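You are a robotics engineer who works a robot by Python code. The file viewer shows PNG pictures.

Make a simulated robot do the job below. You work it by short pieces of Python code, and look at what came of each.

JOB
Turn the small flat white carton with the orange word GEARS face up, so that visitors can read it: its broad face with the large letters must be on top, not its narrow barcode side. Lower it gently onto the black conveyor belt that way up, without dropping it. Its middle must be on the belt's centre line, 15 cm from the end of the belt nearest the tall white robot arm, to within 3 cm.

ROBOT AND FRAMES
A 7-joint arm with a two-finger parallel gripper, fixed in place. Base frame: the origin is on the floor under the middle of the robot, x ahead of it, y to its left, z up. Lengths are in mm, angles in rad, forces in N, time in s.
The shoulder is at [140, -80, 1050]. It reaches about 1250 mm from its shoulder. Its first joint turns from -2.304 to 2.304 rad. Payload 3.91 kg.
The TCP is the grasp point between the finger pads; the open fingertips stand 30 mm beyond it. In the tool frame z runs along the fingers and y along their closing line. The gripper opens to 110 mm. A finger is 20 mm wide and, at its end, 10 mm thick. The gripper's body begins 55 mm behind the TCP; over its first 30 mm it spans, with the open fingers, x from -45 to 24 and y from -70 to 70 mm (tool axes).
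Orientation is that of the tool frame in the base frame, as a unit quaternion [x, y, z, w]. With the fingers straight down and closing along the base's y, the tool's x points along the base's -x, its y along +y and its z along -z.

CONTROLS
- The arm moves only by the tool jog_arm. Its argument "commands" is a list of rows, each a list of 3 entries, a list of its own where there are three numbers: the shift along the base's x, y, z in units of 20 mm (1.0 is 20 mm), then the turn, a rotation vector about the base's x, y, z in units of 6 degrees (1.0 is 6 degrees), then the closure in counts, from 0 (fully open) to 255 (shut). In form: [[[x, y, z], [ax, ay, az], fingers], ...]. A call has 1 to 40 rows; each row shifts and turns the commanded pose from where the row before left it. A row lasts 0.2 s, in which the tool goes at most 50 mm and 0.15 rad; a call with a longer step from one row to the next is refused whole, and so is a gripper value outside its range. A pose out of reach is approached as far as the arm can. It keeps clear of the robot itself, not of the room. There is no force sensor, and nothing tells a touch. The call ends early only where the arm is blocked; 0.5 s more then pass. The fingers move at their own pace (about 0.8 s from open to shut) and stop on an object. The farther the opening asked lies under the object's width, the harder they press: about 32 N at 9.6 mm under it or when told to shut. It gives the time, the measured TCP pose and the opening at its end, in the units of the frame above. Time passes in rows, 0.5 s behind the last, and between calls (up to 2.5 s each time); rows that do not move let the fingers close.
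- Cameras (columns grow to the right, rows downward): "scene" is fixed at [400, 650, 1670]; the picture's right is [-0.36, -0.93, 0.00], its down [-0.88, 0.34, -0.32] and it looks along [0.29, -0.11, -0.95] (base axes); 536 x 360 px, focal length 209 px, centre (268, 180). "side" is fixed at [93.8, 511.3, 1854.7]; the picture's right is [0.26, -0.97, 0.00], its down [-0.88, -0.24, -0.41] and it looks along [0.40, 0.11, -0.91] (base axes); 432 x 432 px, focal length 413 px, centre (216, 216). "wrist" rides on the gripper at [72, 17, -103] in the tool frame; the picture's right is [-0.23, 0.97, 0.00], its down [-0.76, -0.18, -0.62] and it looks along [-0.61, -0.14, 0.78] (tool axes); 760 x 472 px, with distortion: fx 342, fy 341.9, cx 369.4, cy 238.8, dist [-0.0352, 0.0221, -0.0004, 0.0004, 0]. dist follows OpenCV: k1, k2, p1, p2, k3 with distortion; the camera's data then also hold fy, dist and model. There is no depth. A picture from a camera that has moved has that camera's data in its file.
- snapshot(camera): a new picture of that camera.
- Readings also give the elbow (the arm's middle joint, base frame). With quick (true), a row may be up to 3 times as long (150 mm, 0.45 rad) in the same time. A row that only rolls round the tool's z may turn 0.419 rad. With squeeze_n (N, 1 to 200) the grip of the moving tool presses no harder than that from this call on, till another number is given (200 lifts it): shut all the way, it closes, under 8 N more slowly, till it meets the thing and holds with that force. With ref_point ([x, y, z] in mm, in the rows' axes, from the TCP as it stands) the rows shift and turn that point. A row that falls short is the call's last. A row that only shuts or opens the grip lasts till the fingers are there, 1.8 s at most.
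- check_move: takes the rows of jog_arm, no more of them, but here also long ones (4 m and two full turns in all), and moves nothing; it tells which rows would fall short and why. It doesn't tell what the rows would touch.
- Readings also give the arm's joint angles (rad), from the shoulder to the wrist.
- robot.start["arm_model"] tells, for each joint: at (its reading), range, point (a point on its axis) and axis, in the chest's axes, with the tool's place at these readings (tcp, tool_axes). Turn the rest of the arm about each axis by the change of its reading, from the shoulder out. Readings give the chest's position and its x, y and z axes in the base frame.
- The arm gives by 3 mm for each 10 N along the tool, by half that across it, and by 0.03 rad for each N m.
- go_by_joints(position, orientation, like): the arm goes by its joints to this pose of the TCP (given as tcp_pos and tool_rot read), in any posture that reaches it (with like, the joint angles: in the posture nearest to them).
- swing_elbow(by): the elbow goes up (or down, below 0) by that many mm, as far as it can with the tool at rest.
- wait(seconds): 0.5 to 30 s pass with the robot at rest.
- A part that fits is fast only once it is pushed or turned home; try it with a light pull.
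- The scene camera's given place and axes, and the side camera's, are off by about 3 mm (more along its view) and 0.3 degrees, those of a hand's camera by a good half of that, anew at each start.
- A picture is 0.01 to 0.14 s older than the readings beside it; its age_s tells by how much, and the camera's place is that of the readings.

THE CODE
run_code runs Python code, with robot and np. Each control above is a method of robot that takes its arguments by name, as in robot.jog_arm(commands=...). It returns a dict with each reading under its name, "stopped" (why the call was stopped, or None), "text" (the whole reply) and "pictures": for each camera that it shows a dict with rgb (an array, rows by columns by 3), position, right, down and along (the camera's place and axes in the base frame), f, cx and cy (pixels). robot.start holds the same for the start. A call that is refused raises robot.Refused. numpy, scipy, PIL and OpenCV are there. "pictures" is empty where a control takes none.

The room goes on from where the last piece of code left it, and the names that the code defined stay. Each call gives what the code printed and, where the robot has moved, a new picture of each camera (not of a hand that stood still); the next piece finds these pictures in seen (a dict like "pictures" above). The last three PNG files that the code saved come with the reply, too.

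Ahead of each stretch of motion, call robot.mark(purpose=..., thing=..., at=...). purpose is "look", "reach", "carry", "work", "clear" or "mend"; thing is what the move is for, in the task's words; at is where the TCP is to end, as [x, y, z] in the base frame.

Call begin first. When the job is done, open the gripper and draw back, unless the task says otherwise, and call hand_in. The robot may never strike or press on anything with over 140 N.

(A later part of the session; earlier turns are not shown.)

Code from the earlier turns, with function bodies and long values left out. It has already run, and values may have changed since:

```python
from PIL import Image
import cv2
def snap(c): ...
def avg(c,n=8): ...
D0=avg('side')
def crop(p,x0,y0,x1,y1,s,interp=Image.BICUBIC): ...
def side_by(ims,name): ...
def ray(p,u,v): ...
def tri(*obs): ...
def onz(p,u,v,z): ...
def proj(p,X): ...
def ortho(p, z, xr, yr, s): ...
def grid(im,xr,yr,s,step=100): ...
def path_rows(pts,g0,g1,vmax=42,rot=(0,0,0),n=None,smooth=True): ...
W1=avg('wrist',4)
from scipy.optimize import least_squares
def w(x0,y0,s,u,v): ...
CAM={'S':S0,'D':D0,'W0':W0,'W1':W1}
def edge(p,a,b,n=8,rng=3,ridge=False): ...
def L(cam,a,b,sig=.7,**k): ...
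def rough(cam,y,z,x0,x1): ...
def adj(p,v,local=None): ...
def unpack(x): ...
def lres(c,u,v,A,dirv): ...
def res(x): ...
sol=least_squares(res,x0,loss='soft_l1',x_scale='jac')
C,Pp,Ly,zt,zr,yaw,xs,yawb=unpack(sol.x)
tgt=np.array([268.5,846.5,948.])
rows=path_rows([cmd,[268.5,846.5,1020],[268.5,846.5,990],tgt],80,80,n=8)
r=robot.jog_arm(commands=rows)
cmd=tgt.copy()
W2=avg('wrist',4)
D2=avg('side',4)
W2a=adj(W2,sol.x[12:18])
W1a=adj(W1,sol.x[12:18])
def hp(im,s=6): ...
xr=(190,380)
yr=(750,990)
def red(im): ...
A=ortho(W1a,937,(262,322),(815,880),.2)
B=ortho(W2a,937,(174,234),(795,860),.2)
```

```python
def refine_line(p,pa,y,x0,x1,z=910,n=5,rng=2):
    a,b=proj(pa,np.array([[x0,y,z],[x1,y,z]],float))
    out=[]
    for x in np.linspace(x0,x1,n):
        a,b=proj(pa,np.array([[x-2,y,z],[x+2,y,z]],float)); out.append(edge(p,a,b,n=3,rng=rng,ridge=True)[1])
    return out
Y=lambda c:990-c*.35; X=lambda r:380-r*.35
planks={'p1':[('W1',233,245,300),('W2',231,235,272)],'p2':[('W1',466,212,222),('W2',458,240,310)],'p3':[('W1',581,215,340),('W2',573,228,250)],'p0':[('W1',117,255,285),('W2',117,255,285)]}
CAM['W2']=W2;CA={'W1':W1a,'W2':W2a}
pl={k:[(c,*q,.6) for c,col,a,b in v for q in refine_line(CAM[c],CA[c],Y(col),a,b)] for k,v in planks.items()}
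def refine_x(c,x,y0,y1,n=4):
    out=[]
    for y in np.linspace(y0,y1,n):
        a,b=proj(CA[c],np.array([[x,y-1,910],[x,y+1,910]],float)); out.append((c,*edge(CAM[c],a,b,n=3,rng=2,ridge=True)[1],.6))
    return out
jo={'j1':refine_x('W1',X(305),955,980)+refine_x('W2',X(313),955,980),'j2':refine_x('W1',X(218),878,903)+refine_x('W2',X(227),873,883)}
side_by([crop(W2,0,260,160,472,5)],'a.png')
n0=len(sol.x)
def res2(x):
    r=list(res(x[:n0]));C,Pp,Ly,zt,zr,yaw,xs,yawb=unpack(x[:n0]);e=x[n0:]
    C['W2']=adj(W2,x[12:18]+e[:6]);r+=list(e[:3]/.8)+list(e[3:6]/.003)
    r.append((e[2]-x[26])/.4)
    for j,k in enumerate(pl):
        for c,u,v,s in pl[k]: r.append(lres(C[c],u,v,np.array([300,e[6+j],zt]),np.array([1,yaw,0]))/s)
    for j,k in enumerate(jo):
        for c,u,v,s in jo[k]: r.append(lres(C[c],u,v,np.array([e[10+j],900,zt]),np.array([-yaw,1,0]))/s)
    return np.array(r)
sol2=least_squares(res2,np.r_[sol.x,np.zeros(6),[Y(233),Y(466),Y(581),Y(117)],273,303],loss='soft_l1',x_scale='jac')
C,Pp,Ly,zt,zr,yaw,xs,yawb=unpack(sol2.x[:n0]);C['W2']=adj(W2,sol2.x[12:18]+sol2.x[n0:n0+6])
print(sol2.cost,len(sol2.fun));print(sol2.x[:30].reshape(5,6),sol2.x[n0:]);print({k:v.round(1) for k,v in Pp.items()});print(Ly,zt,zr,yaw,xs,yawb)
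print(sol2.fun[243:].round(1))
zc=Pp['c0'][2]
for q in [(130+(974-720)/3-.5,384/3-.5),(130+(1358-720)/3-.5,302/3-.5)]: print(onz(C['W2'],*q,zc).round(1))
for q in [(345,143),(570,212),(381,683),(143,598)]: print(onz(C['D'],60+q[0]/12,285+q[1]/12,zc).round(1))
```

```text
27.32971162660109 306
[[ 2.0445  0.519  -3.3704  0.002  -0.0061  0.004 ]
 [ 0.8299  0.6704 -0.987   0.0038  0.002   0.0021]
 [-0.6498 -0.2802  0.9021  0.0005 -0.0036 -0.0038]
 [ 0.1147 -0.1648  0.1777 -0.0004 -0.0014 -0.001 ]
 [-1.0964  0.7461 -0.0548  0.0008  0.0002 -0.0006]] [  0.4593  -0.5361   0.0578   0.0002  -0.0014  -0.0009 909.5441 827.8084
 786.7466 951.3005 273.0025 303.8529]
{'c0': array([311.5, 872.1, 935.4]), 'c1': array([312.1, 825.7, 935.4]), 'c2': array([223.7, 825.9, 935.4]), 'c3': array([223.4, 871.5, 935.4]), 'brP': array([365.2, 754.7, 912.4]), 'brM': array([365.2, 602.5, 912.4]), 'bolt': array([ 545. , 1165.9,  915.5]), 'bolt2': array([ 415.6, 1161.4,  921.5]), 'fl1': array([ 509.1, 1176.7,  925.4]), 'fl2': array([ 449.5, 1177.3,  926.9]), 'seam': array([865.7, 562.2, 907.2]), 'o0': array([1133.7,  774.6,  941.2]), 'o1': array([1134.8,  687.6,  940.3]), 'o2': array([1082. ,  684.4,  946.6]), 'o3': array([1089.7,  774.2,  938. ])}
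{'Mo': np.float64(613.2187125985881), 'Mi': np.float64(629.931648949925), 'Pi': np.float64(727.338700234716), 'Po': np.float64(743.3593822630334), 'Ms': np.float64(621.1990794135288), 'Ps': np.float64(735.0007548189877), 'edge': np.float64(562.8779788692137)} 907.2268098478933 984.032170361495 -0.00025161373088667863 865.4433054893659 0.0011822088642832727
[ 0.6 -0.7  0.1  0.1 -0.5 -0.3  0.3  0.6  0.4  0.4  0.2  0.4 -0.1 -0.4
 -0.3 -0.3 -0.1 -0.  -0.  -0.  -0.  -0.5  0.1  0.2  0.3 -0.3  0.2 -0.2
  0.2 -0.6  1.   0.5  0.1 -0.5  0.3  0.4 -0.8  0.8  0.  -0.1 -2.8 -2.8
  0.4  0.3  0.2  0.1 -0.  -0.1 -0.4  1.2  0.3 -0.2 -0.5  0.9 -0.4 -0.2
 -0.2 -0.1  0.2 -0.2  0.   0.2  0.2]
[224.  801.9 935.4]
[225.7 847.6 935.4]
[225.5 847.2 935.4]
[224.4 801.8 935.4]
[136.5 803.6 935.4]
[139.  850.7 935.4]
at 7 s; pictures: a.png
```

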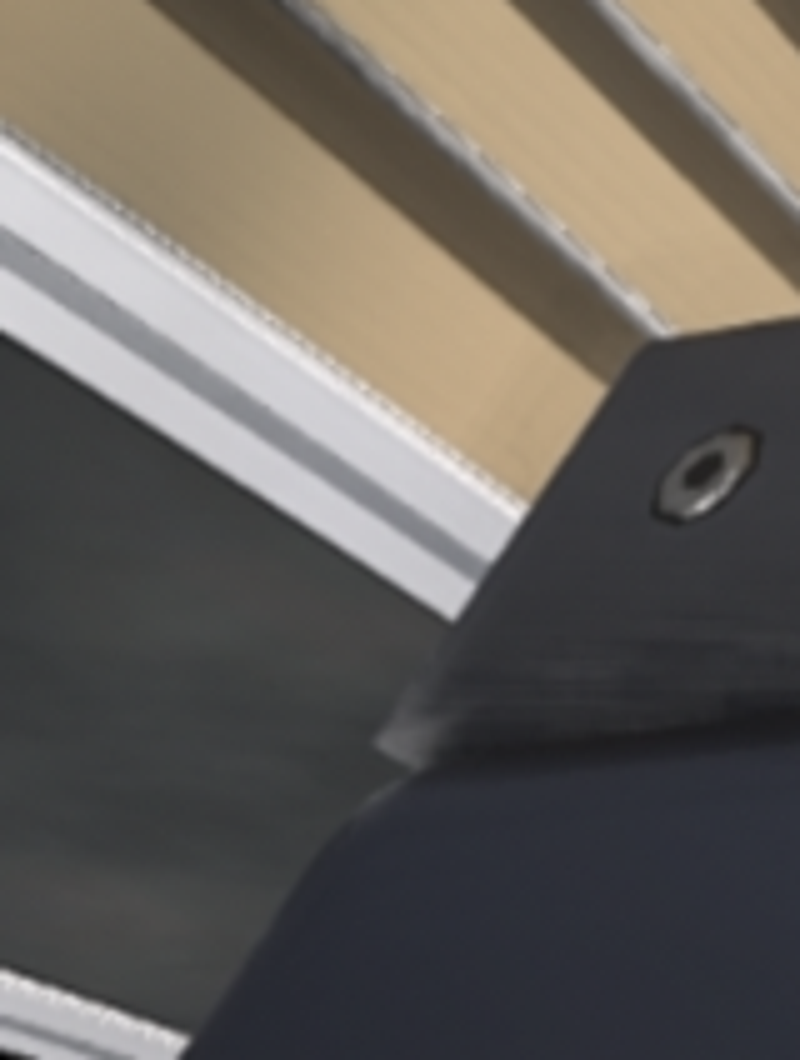

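```python
tgt=np.array([181.,826.,945.])
rows=path_rows([cmd,[264,825,948],[255,822,947],[225,824.5,946],tgt],80,80,n=8,rot=(0,0,-1.8))
print(np.cumsum([r_[0] for r_ in rows],0)*20+cmd)
robot.mark(purpose='mend',thing='GEARS carton',at=list(tgt))
r=robot.jog_arm(commands=rows);print(r['text']);cmd=tgt.copy()
W3=avg('wrist',4);print({k:v for k,v in W3.items() if k!='rgb'})
side_by([crop(W3,220,20,560,320,4)],'a.png')
```

```text
[[267.6293 842.8499 947.9882]
 [260.9037 830.7258 947.658 ]
 [246.3011 825.2003 946.9516]
 [230.4916 824.3752 946.3517]
 [214.6498 824.7077 945.8556]
 [198.8137 825.323  945.4272]
 [184.7498 825.8683 945.0861]
 [181.     826.     945.    ]]
time: 8.9
tcp_pos: [180.6, 826.4, 943.9]
tool_rot: [0.015, 1.0, 0.002, -0.001]
gripper_width: 74.9
joint angles: [-1.442, 0.901, 0.155, 1.183, -0.136, 1.066, 1.632]
elbow: [189.7, 367.2, 1348.8]
joints allow a turn about the tool's z of: [1.92, -5.061]
chest position: [138.8, 0.3, 1049.3]
chest axes: [[1.0, 0.0, 0.0], [0.0, 1.0, -0.0001], [0.0, 0.0001, 1.0]]
{'position': array([ 108.2,  846.7, 1047.3]), 'right': array([0.254 , 0.9672, 0.0009]), 'down': array([ 0.7572, -0.1995,  0.6219]), 'along': array([ 0.6017, -0.1573, -0.783 ]), 'f': 342.0, 'cx': 369.4, 'cy': 238.8, 'fy': 341.9, 'dist': array([-0.0352,  0.0221, -0.0004,  0.0004,  0.    ]), 'model': 'radial', 'age_s': 0.071}
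at 9 s; pictures: scene, wrist, side, a.png
```

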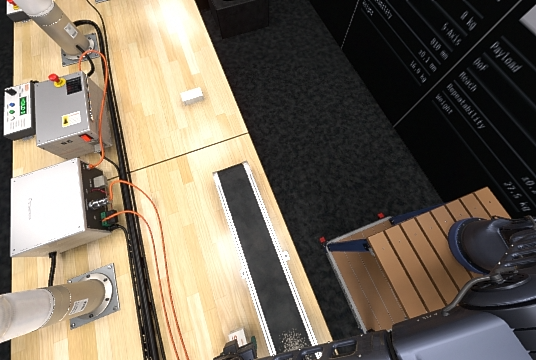

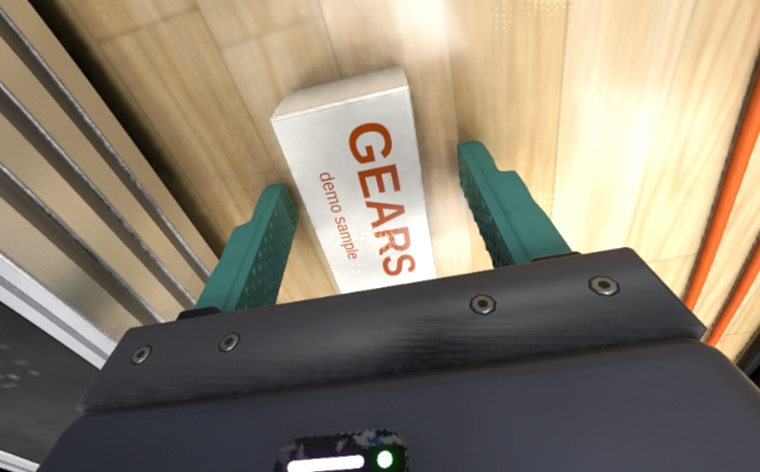

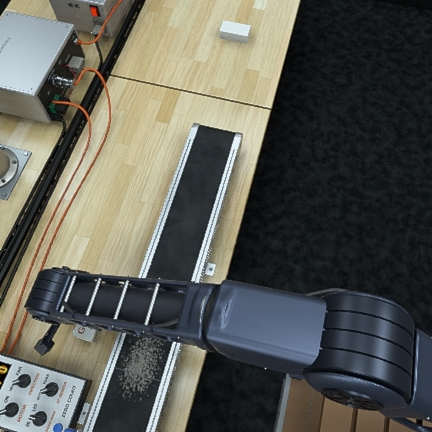

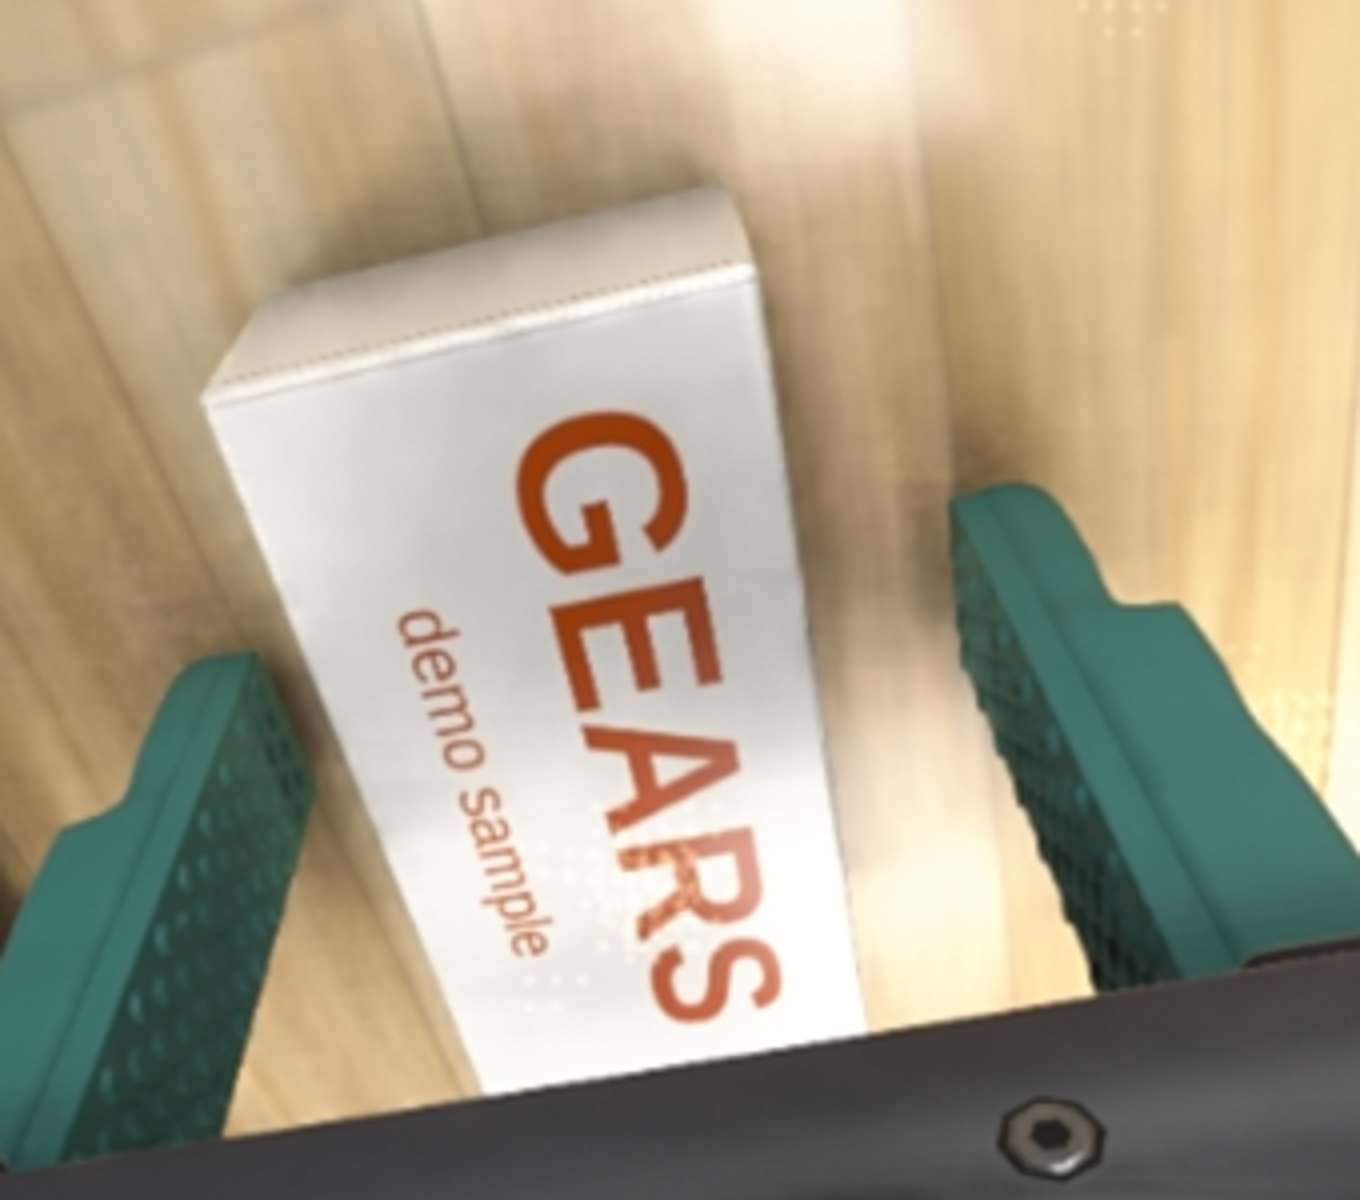

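```python
robot.mark(purpose='reach',thing='GEARS carton',at=list(cmd))
r=robot.jog_arm(commands=[[[0,0,0],[0,0,0],255]],squeeze_n=20);print(r['text'])
W4=avg('wrist',4)
def ony(p,u,v,y):
    o,d=ray(p,u,v);return o+d*(y-o[1])/d[1]
for nm,q in dict(hub=(556,462),top=(663,500),bot=(468,425),rim=(555,634),rim2=(605,620),rim3=(500,605),rim4=(645,560)).items():
    print(nm,ony(C['W0'],*w(530,0,6,*q),Ly['Mo']).round(1))
print('belt crease',[onz(C['W0'],*w(530,0,6,*q),zr).round(1) for q in [(790,478),(1350,340)]])
for z in (970,984):
    print('S',[onz(C['S'],200+q[0]/10,150+q[1]/10,z).round(1) for q in [(165,215),(417,128)]])
    print('D',[onz(C['D'],180+(q[0]-700)/10,110+q[1]/10,z).round(1) for q in [(893,148),(1258,228)]])
W3a=adj(W3,sol2.x[12:18]);
print('carton',[onz(W3a,*w(220,20,4,*q),935.4).round(1) for q in [(201,398),(757,265)]],[onz(W3a,*w(220,20,4,*q),907.2).round(1) for q in [(275,292),(722,183)]])
for z in (980,984,988):
    print(z,'W2 Po,Ps,Pi,Mi',[onz(C['W2'],*w(0,260,5,*q),z).round(1)[1] for q in [(0,122),(525,503),(0,247),(485,573),(0,330),(455,622),(0,968),(185,1033)]])
```

```text
time: 10.4
tcp_pos: [180.7, 826.6, 944.1]
tool_rot: [0.015, 1.0, 0.002, -0.001]
gripper_width: 45.7
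joint angles: [-1.442, 0.901, 0.155, 1.182, -0.136, 1.066, 1.632]
elbow: [189.7, 367.2, 1348.8]
joints allow a turn about the tool's z of: [1.92, -5.061]
chest position: [138.8, 0.3, 1049.3]
chest axes: [[1.0, 0.0, 0.0], [0.0, 1.0, 0.0], [0.0, 0.0, 1.0]]
hub [694.8 613.2 951.2]
top [693.6 613.2 983.1]
bot [695.  613.2 920.9]
rim [724.1 613.2 962.1]
rim2 [717.2 613.2 975.5]
rim3 [724.3 613.2 943.1]
rim4 [704.3 613.2 982.3]
belt crease [array([694.6, 633.3, 984. ]), array([693.9, 715.4, 984. ])]
S [array([719.1, 728.6, 970. ]), array([718.5, 633.7, 970. ])]
D [array([717. , 729.6, 970. ]), array([717.2, 631.6, 970. ])]
S [array([712.7, 727. , 984. ]), array([712.2, 634.1, 984. ])]
D [array([707.1, 726.1, 984. ]), array([707.4, 629.7, 984. ])]
carton [array([137.1, 804.6, 935.4]), array([138.8, 851.1, 935.4])] [array([136.7, 805.8, 907.2]), array([138.5, 850.4, 907.2])]
980 W2 Po,Ps,Pi,Mi [np.float64(738.2), np.float64(738.6), np.float64(727.7), np.float64(728.1), np.float64(719.9), np.float64(720.0), np.float64(620.2), np.float64(620.8)]
984 W2 Po,Ps,Pi,Mi [np.float64(745.3), np.float64(745.7), np.float64(735.4), np.float64(735.8), np.float64(728.0), np.float64(728.2), np.float64(633.9), np.float64(634.5)]
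988 W2 Po,Ps,Pi,Mi [np.float64(752.4), np.float64(752.8), np.float64(743.1), np.float64(743.5), np.float64(736.2), np.float64(736.3), np.float64(647.7), np.float64(648.3)]
at 10 s; pictures: scene, wrist, side
```

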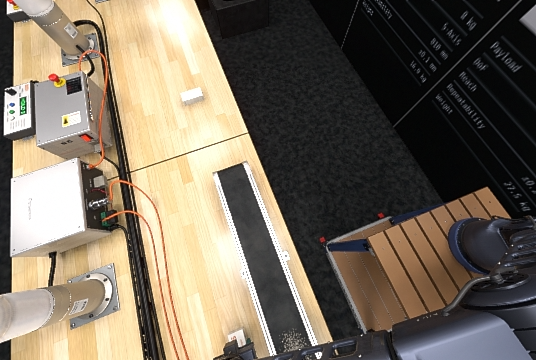

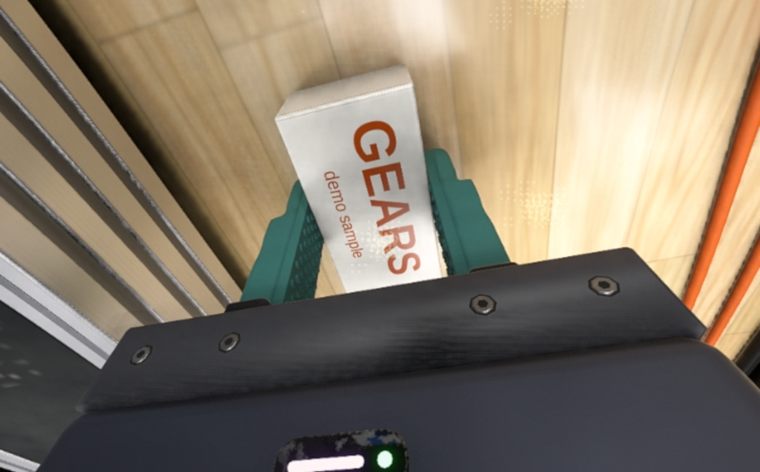

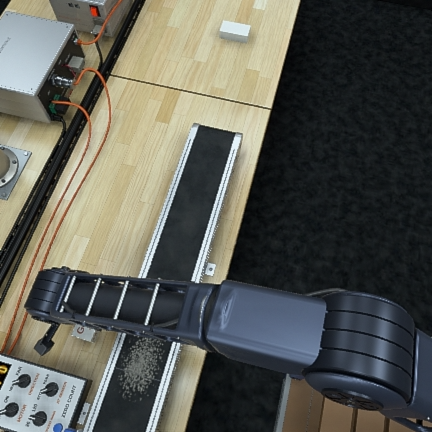

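```python
tgt=np.array([572.,678.5,1043.])
rows=path_rows([cmd,[181,826,1080],[230,826,1120],[520,690,1120],[572,678.5,1110],tgt],255,255,rot=(0,0,1.8),vmax=38)
print((np.cumsum([r_[0] for r_ in rows],0)*20+cmd).round())
print(robot.check_move(commands=rows)['text'])
robot.mark(purpose='carry',thing='GEARS carton',at=[572,678.5,1020])
r=robot.jog_arm(commands=rows);print(r['text']);cmd=tgt.copy()
W5=avg('wrist',4);print({k:v for k,v in W5.items() if k!='rgb'})
side_by([crop(W5,0,0,760,400,2)],'a.png')
```

```text
[[ 181.  826.  947.]
 [ 181.  826.  959.]
 [ 183.  826.  982.]
 [ 191.  824. 1013.]
 [ 209.  819. 1044.]
 [ 236.  810. 1067.]
 [ 267.  798. 1082.]
 [ 300.  786. 1092.]
 [ 333.  773. 1099.]
 [ 367.  759. 1103.]
 [ 401.  746. 1106.]
 [ 434.  732. 1107.]
 [ 468.  718. 1105.]
 [ 502.  705. 1101.]
 [ 535.  692. 1093.]
 [ 561.  682. 1077.]
 [ 571.  679. 1057.]
 [ 572.  679. 1045.]
 [ 572.  678. 1043.]]
every row is in reach
time: 14.6
tcp_pos: [572.4, 679.6, 1042.3]
tool_rot: [0.0, 1.0, 0.001, 0.001]
gripper_width: 45.6
joint angles: [-0.981, 0.752, 0.126, 1.253, -0.098, 1.141, 1.114]
elbow: [358.5, 256.8, 1416.9]
joints allow a turn about the tool's z of: [2.443, -4.538]
chest position: [138.9, 0.3, 1049.3]
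chest axes: [[1.0, 0.0, -0.0001], [0.0, 1.0, -0.0001], [0.0001, 0.0001, 1.0]]
{'position': array([ 500.4,  695.4, 1145.4]), 'right': array([0.2285, 0.9736, 0.0031]), 'down': array([ 0.7588, -0.18  ,  0.626 ]), 'along': array([ 0.61  , -0.1407, -0.7798]), 'f': 342.0, 'cx': 369.4, 'cy': 238.8, 'fy': 341.9, 'dist': array([-0.0352,  0.0221, -0.0004,  0.0004,  0.    ]), 'model': 'radial', 'age_s': 0.073}
at 15 s; pictures: scene, wrist, side, a.png
```

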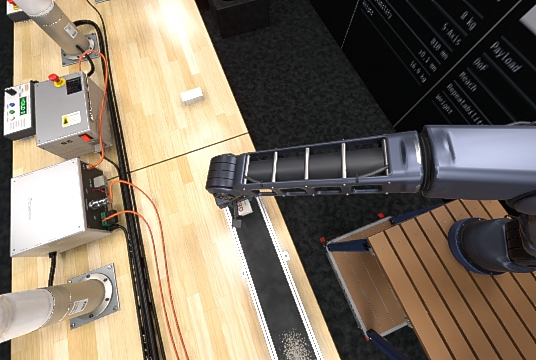

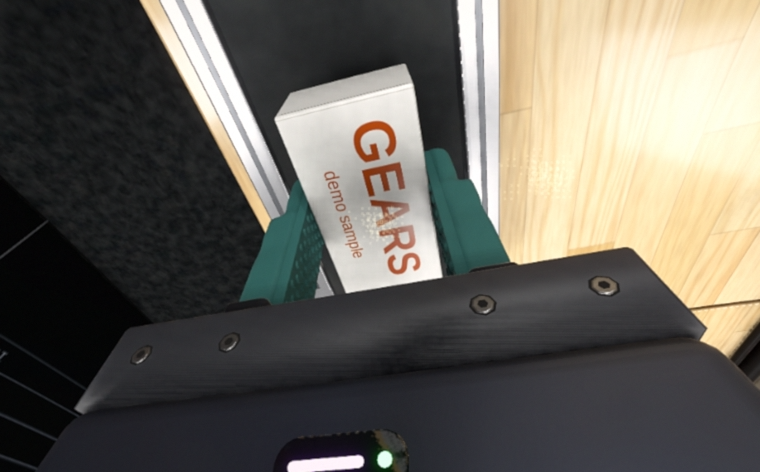

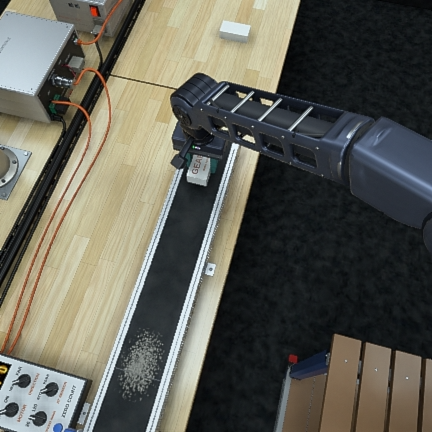

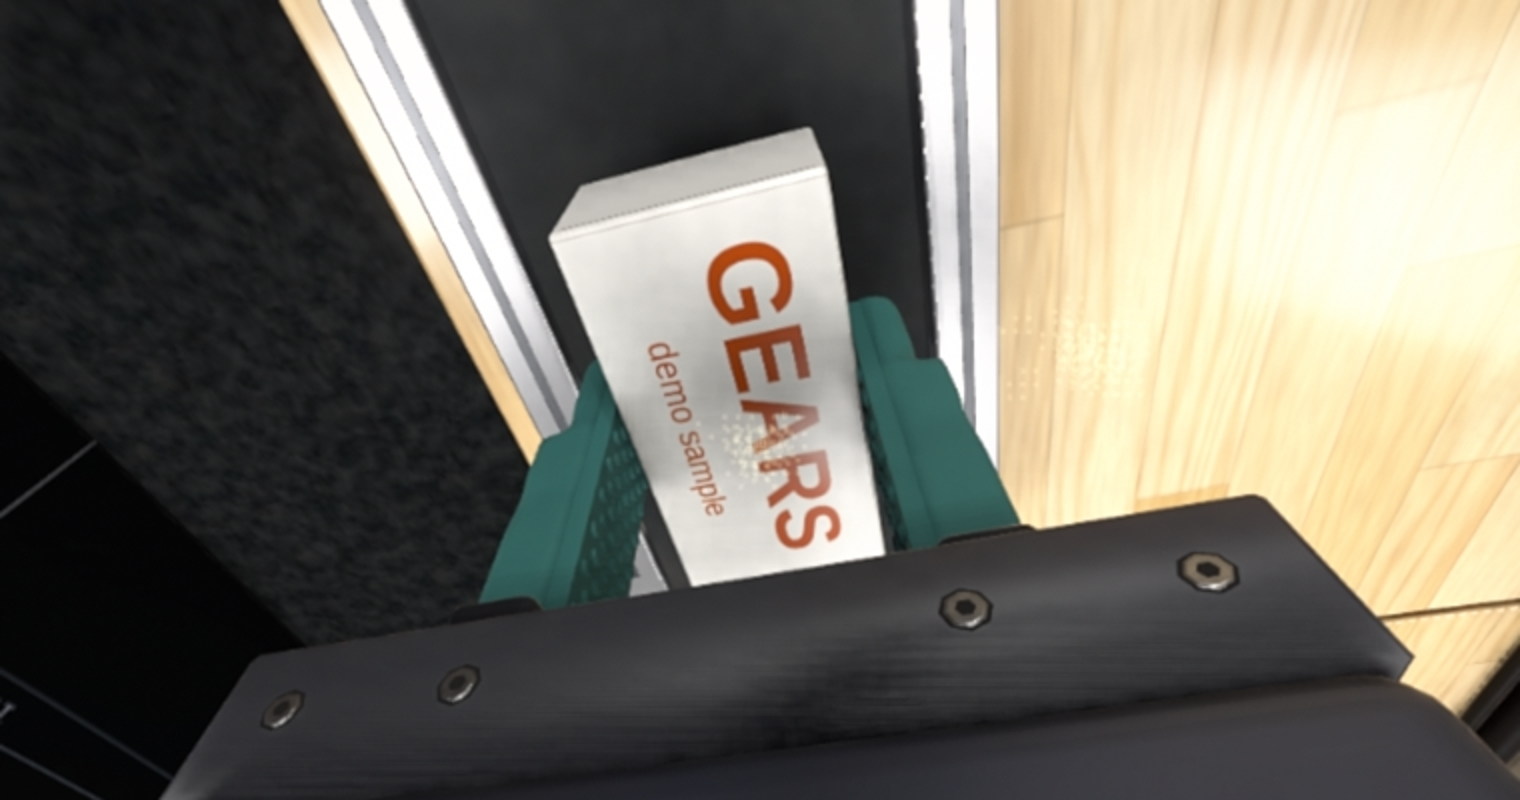

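```python
CAM['W5']=W5;CAM['W3']=W3;CA['W5']=adj(W5,sol2.x[12:18]);CA['W3']=W3a
side_by([Image.fromarray(grid(ortho(CA['W5'],907.2,(480,760),(740,1040),.4),(480,760),(740,1040),.4,20)),Image.fromarray(grid(ortho(CA['W3'],907.2,(80,300),(740,1040),.4),(80,300),(740,1040),.4,20))],'a.png')
ex={'Ms':L('W5',(185,8),(272,200),n=6,ridge=True,sig=.5)+L('W2',w(0,260,5,20,260),w(0,260,5,20,260+1),n=1)[:0],
    'Ps':L('W5',(479,8),(484,190),n=6,ridge=True,sig=.5,rng=4)+L('W2',w(0,260,5,20,260),w(0,260,5,460,556),n=6,ridge=True,sig=.7,rng=4)}
for k in ex:
    for c,u,v,s in ex[k]: print(k,c,onz(CA[c],u,v,984).round(1))
```

```text
Ms W5 [495.5 621.5 984. ]
Ms W5 [509.2 621.4 984. ]
Ms W5 [524.9 621.4 984. ]
Ms W5 [542.7 621.3 984. ]
Ms W5 [563.2 621.2 984. ]
Ms W5 [587.1 620.7 984. ]
Ps W5 [522.5 734.  984. ]
Ps W5 [536.1 735.5 984. ]
Ps W5 [550.6 734.1 984. ]
Ps W5 [567.5 734.3 984. ]
Ps W5 [586.7 734.2 984. ]
Ps W5 [608.9 734.9 984. ]
Ps W2 [246.9 736.9 984. ]
Ps W2 [254.  735.2 984. ]
Ps W2 [260.6 735.3 984. ]
Ps W2 [267.5 735.6 984. ]
Ps W2 [275.2 735.8 984. ]
Ps W2 [283.7 735.8 984. ]
at 15 s; pictures: a.png
```

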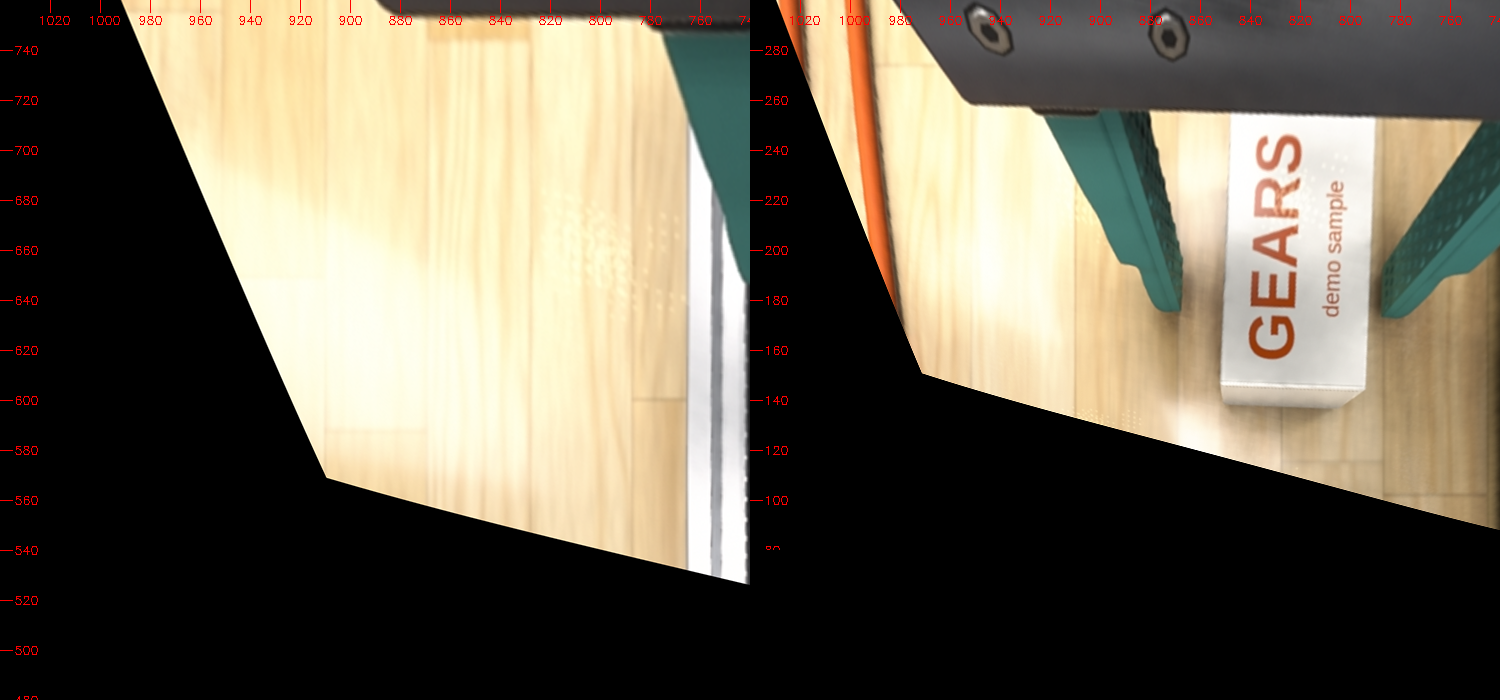

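```python
dz=[3,5,5,4,2.5,2,1.5,1,0.5]
tot=sum(dz)
rows=[[[1.0*d/tot/20,-0.8*d/tot/20,-d/20],[0,0,0],255] for d in dz]
robot.mark(purpose='carry',thing='GEARS carton',at=[573,678,1018.5])
r=robot.jog_arm(commands=rows);print(r['text']);cmd=cmd+[1,-.8,-tot];print(cmd)
W6=avg('wrist',4);print({k:v for k,v in W6.items() if k!='rgb'})
side_by([crop(W5,250,30,470,200,3),crop(W6,250,30,470,200,3)],'a.png')
def shift(a,b,box):
    x0,y0,x1,y1=box
    A=a['rgb'][y0:y1,x0:x1].astype(np.float32);B=b['rgb'][y0:y1,x0:x1].astype(np.float32)
    f=lambda I:(I[...,0]-I[...,2])
    M=np.eye(2,3,dtype=np.float32);cc,M=cv2.findTransformECC(f(A),f(B),M,cv2.MOTION_TRANSLATION);return M[:,2]
for a,b in((W4,W5),(W5,W6)): print(shift(a,b,(345,112,405,170)),shift(a,b,(380,245,430,280)))
```

```text
time: 16.6
tcp_pos: [572.7, 678.3, 1020.0]
tool_rot: [-0.001, 1.0, 0.002, 0.0]
gripper_width: 45.6
joint angles: [-0.977, 0.77, 0.126, 1.269, -0.096, 1.107, 1.11]
elbow: [362.1, 260.7, 1408.3]
joints allow a turn about the tool's z of: [2.443, -4.538]
chest position: [138.8, 0.2, 1049.3]
chest axes: [[1.0, 0.0, 0.0], [0.0, 1.0, 0.0001], [0.0, -0.0001, 1.0]]
[ 573.   677.7 1018.5]
{'position': array([ 500.3,  694.8, 1122.6]), 'right': array([0.2259, 0.9741, 0.0011]), 'down': array([ 0.7618, -0.1773,  0.6231]), 'along': array([ 0.6072, -0.14  , -0.7822]), 'f': 342.0, 'cx': 369.4, 'cy': 238.8, 'fy': 341.9, 'dist': array([-0.0352,  0.0221, -0.0004,  0.0004,  0.    ]), 'model': 'radial', 'age_s': 0.08}
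[-0.0039  0.0467] [ 0.0929 -0.0792]
[-0.0229  0.0399] [-0.0194 -0.0125]
at 17 s; pictures: scene, wrist, side, a.png
```

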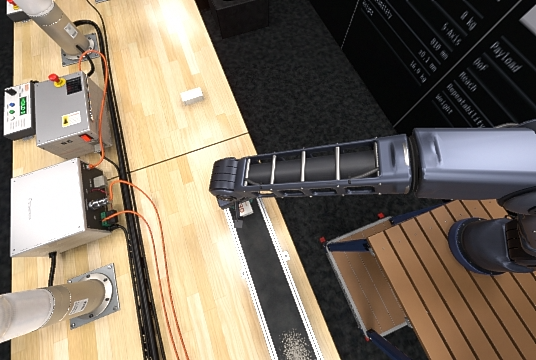

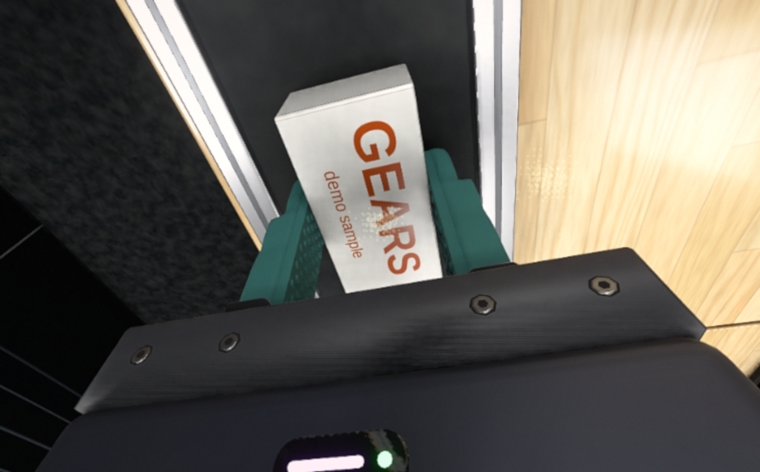

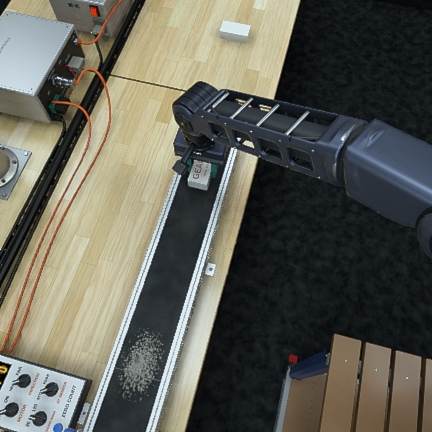

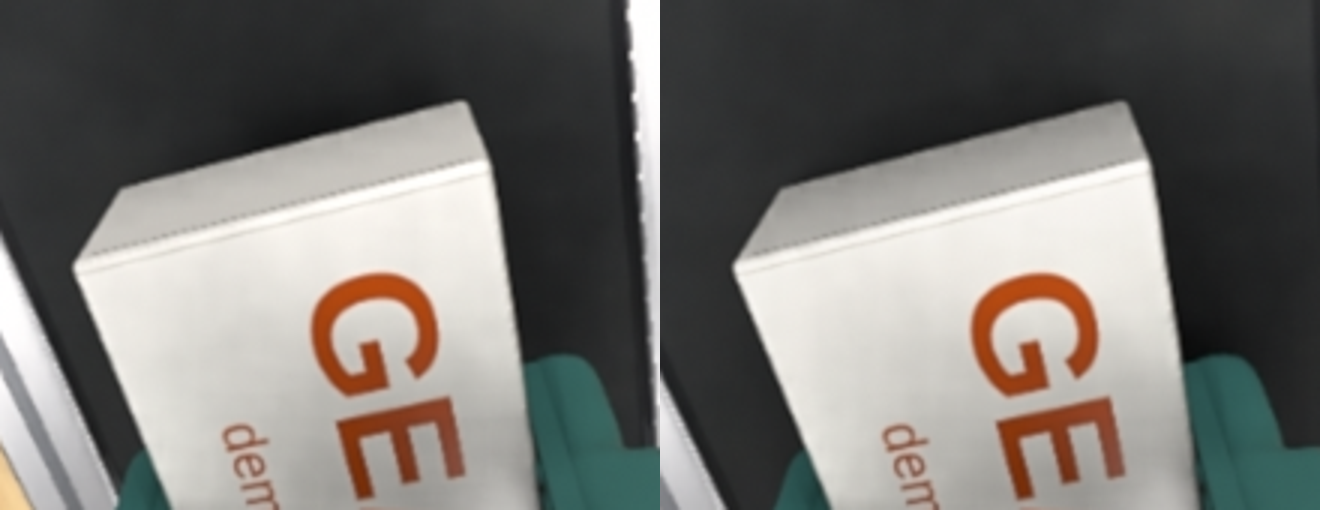

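```python
tgt=np.array([590.,500.,1190.])
robot.mark(purpose='clear',thing='GEARS carton',at=list(tgt))
rows=[[[0,0,0],[0,0,0],80]]
up=path_rows([cmd,cmd+[0,0,90],cmd+[0,0,150],[585,600,1190],tgt],80,0,vmax=38)
print((np.cumsum([r_[0] for r_ in up],0)*20+cmd).round(),[r_[2] for r_ in up])
r=robot.jog_arm(commands=rows);print(r['gripper_width'],r['tcp_pos'])
if r['gripper_width']>65:
    r=robot.jog_arm(commands=up);print(r['text']);cmd=tgt.copy()
W7=avg('wrist',4);D7=avg('side',4);S7=avg('scene',4)
side_by([crop(D7,165,115,255,205,8),crop(S7,205,150,285,230,9)],'a.png')
side_by([crop(W7,460,0,760,240,5)],'b.png')
```

```text
[[ 573.  678. 1024.]
 [ 573.  678. 1046.]
 [ 573.  676. 1080.]
 [ 574.  669. 1114.]
 [ 576.  653. 1144.]
 [ 579.  627. 1166.]
 [ 583.  595. 1179.]
 [ 586.  562. 1186.]
 [ 588.  528. 1189.]
 [ 590.  505. 1190.]
 [ 590.  500. 1190.]] [79, 72, 63, 54, 45, 35, 26, 17, 8, 1, 0]
75.3 [573.7, 677.9, 1017.0]
time: 20.2
tcp_pos: [590.6, 501.0, 1191.7]
tool_rot: [-0.001, 1.0, 0.001, -0.001]
gripper_width: 109.3
joint angles: [-0.822, 0.403, 0.12, 1.531, -0.049, 1.211, 0.949]
elbow: [311.2, 111.4, 1528.5]
joints allow a turn about the tool's z of: [2.269, -4.712]
chest position: [138.8, 0.2, 1049.3]
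chest axes: [[1.0, 0.0, 0.0], [0.0, 1.0, 0.0], [0.0, 0.0, 1.0]]
at 20 s; pictures: scene, wrist, side, a.png, b.png
```

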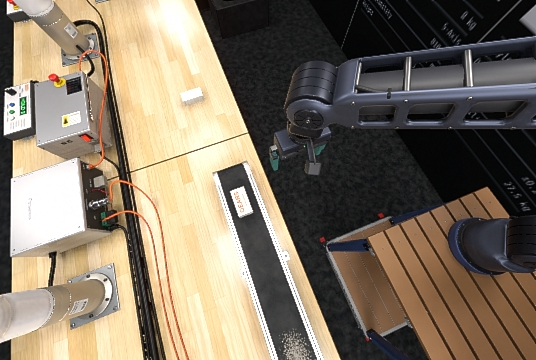

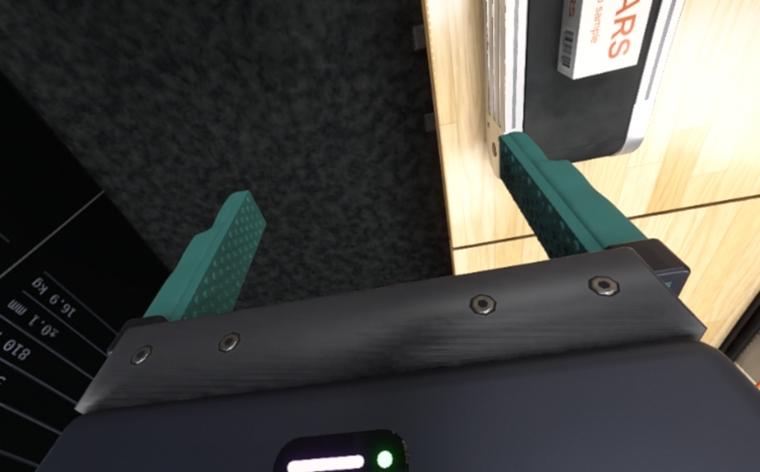

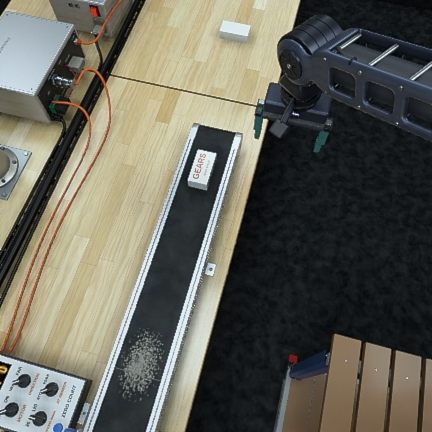

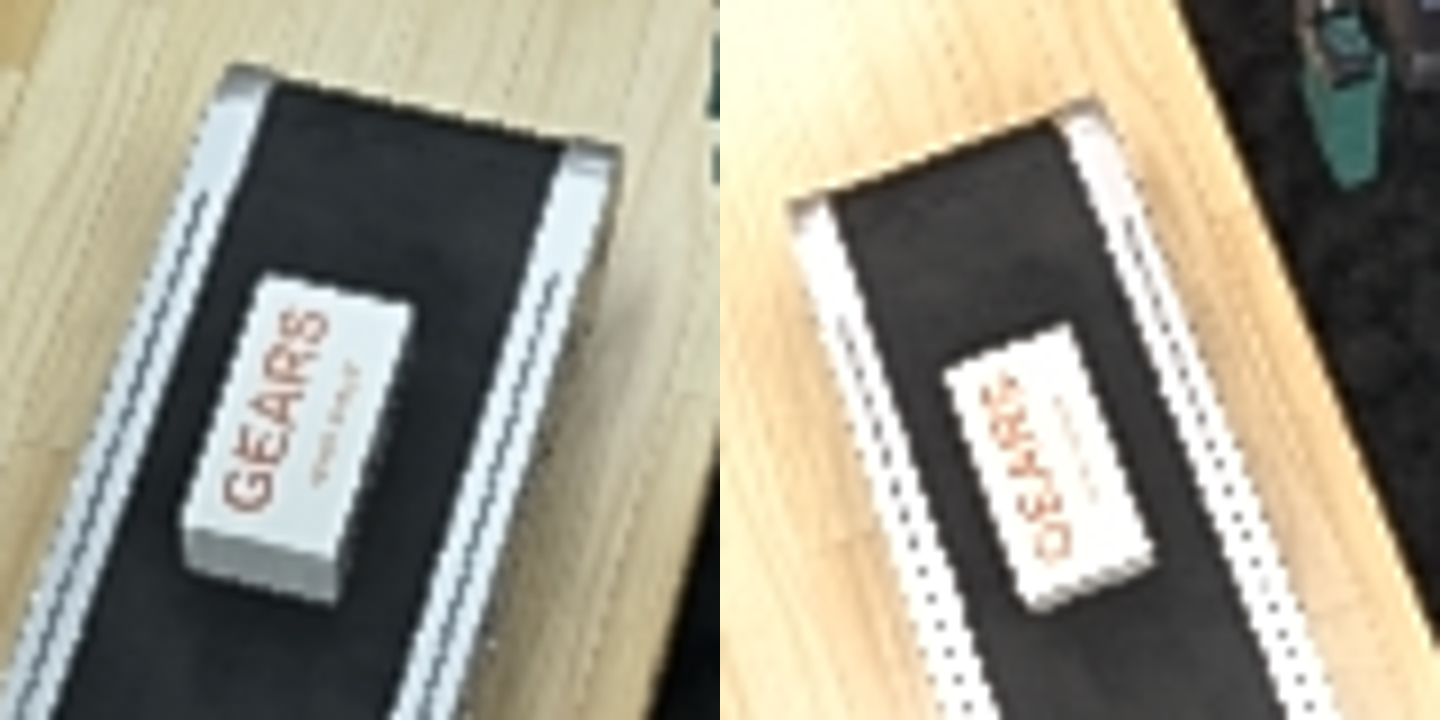

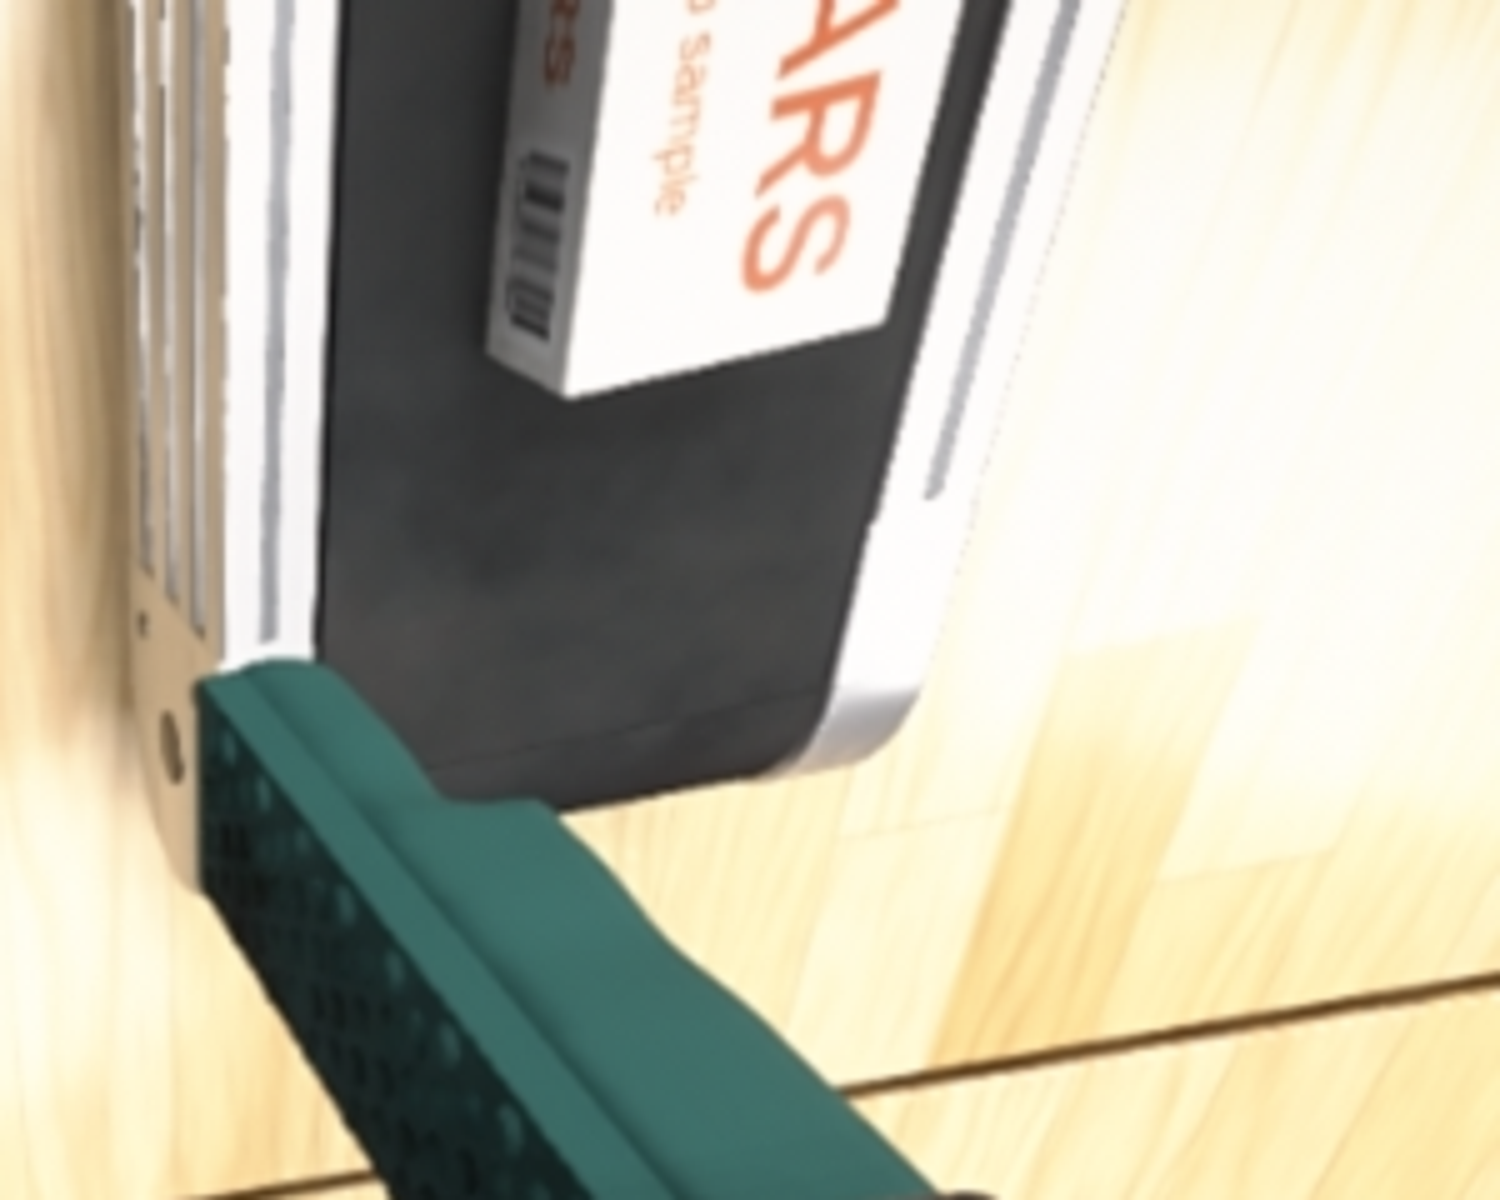

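```python
ztop=1011
a=np.array([onz(C['D'],165+q[0]/8,115+q[1]/8,ztop) for q in [(260,272),(415,303),(337,560),(179,523)]])
b=np.array([onz(C['S'],205+(q[0]-720)/9,150+q[1]/9,ztop) for q in [(942,368),(1068,322),(1150,548),(1022,600)]])
print('side',a.mean(0).round(1),'scene',b.mean(0).round(1))
W7a=adj(W7,sol2.x[12:18])
print('wrist end corners',[onz(W7a,*w(460,0,5,*q),ztop).round(1) for q in [(567,399),(886,322)]],'roller top line',[onz(W7a,*w(460,0,5,*q),983).round(1) for q in [(450,772),(820,690)]],
      'belt edges',[onz(W7a,*w(460,0,5,*q),983).round(1) for q in [(327,350),(920,350)]])
Image.fromarray(np.clip(np.abs(D7['rgb'].astype(int)-D0['rgb'].astype(int))*2,0,255).astype(np.uint8)).resize((864,864)).save('a.png')
```

```text
side [ 574.5  679.3 1011. ] scene [ 575.2  679.1 1011. ]
wrist end corners [array([ 619.6,  656.4, 1011. ]), array([ 619.1,  702.3, 1011. ])] roller top line [array([697.1, 656.7, 983. ]), array([695.5, 724.6, 983. ])] belt edges [array([612.4, 629.4, 983. ]), array([635.1, 727.3, 983. ])]
at 20 s; pictures: a.png
```

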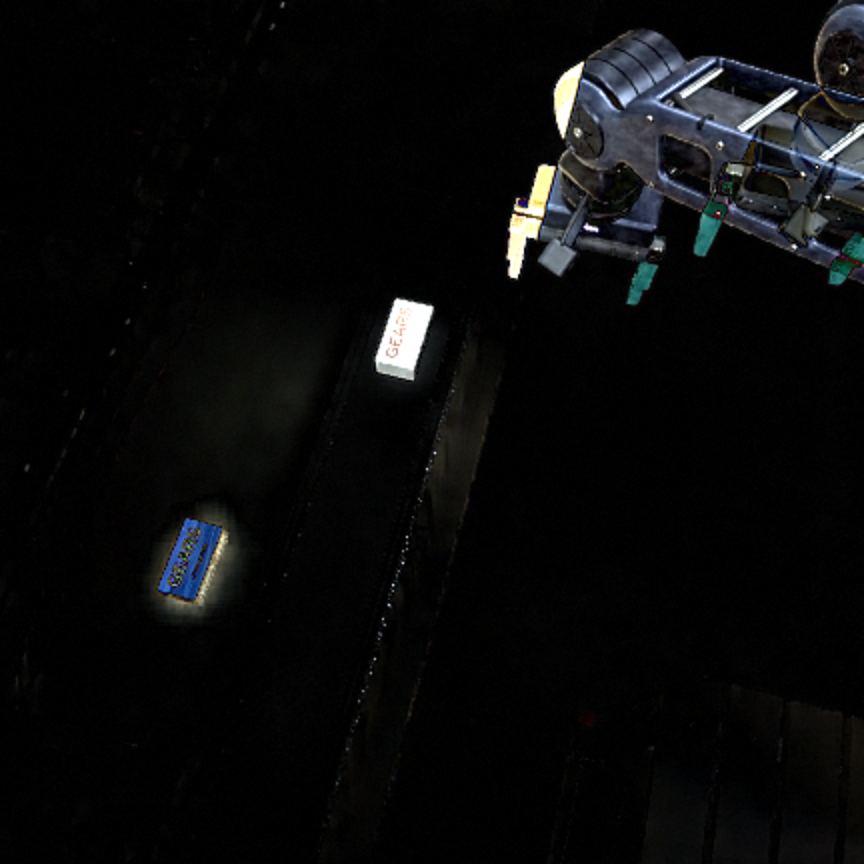

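Request:
hand_in()

```text
Handed in.
```

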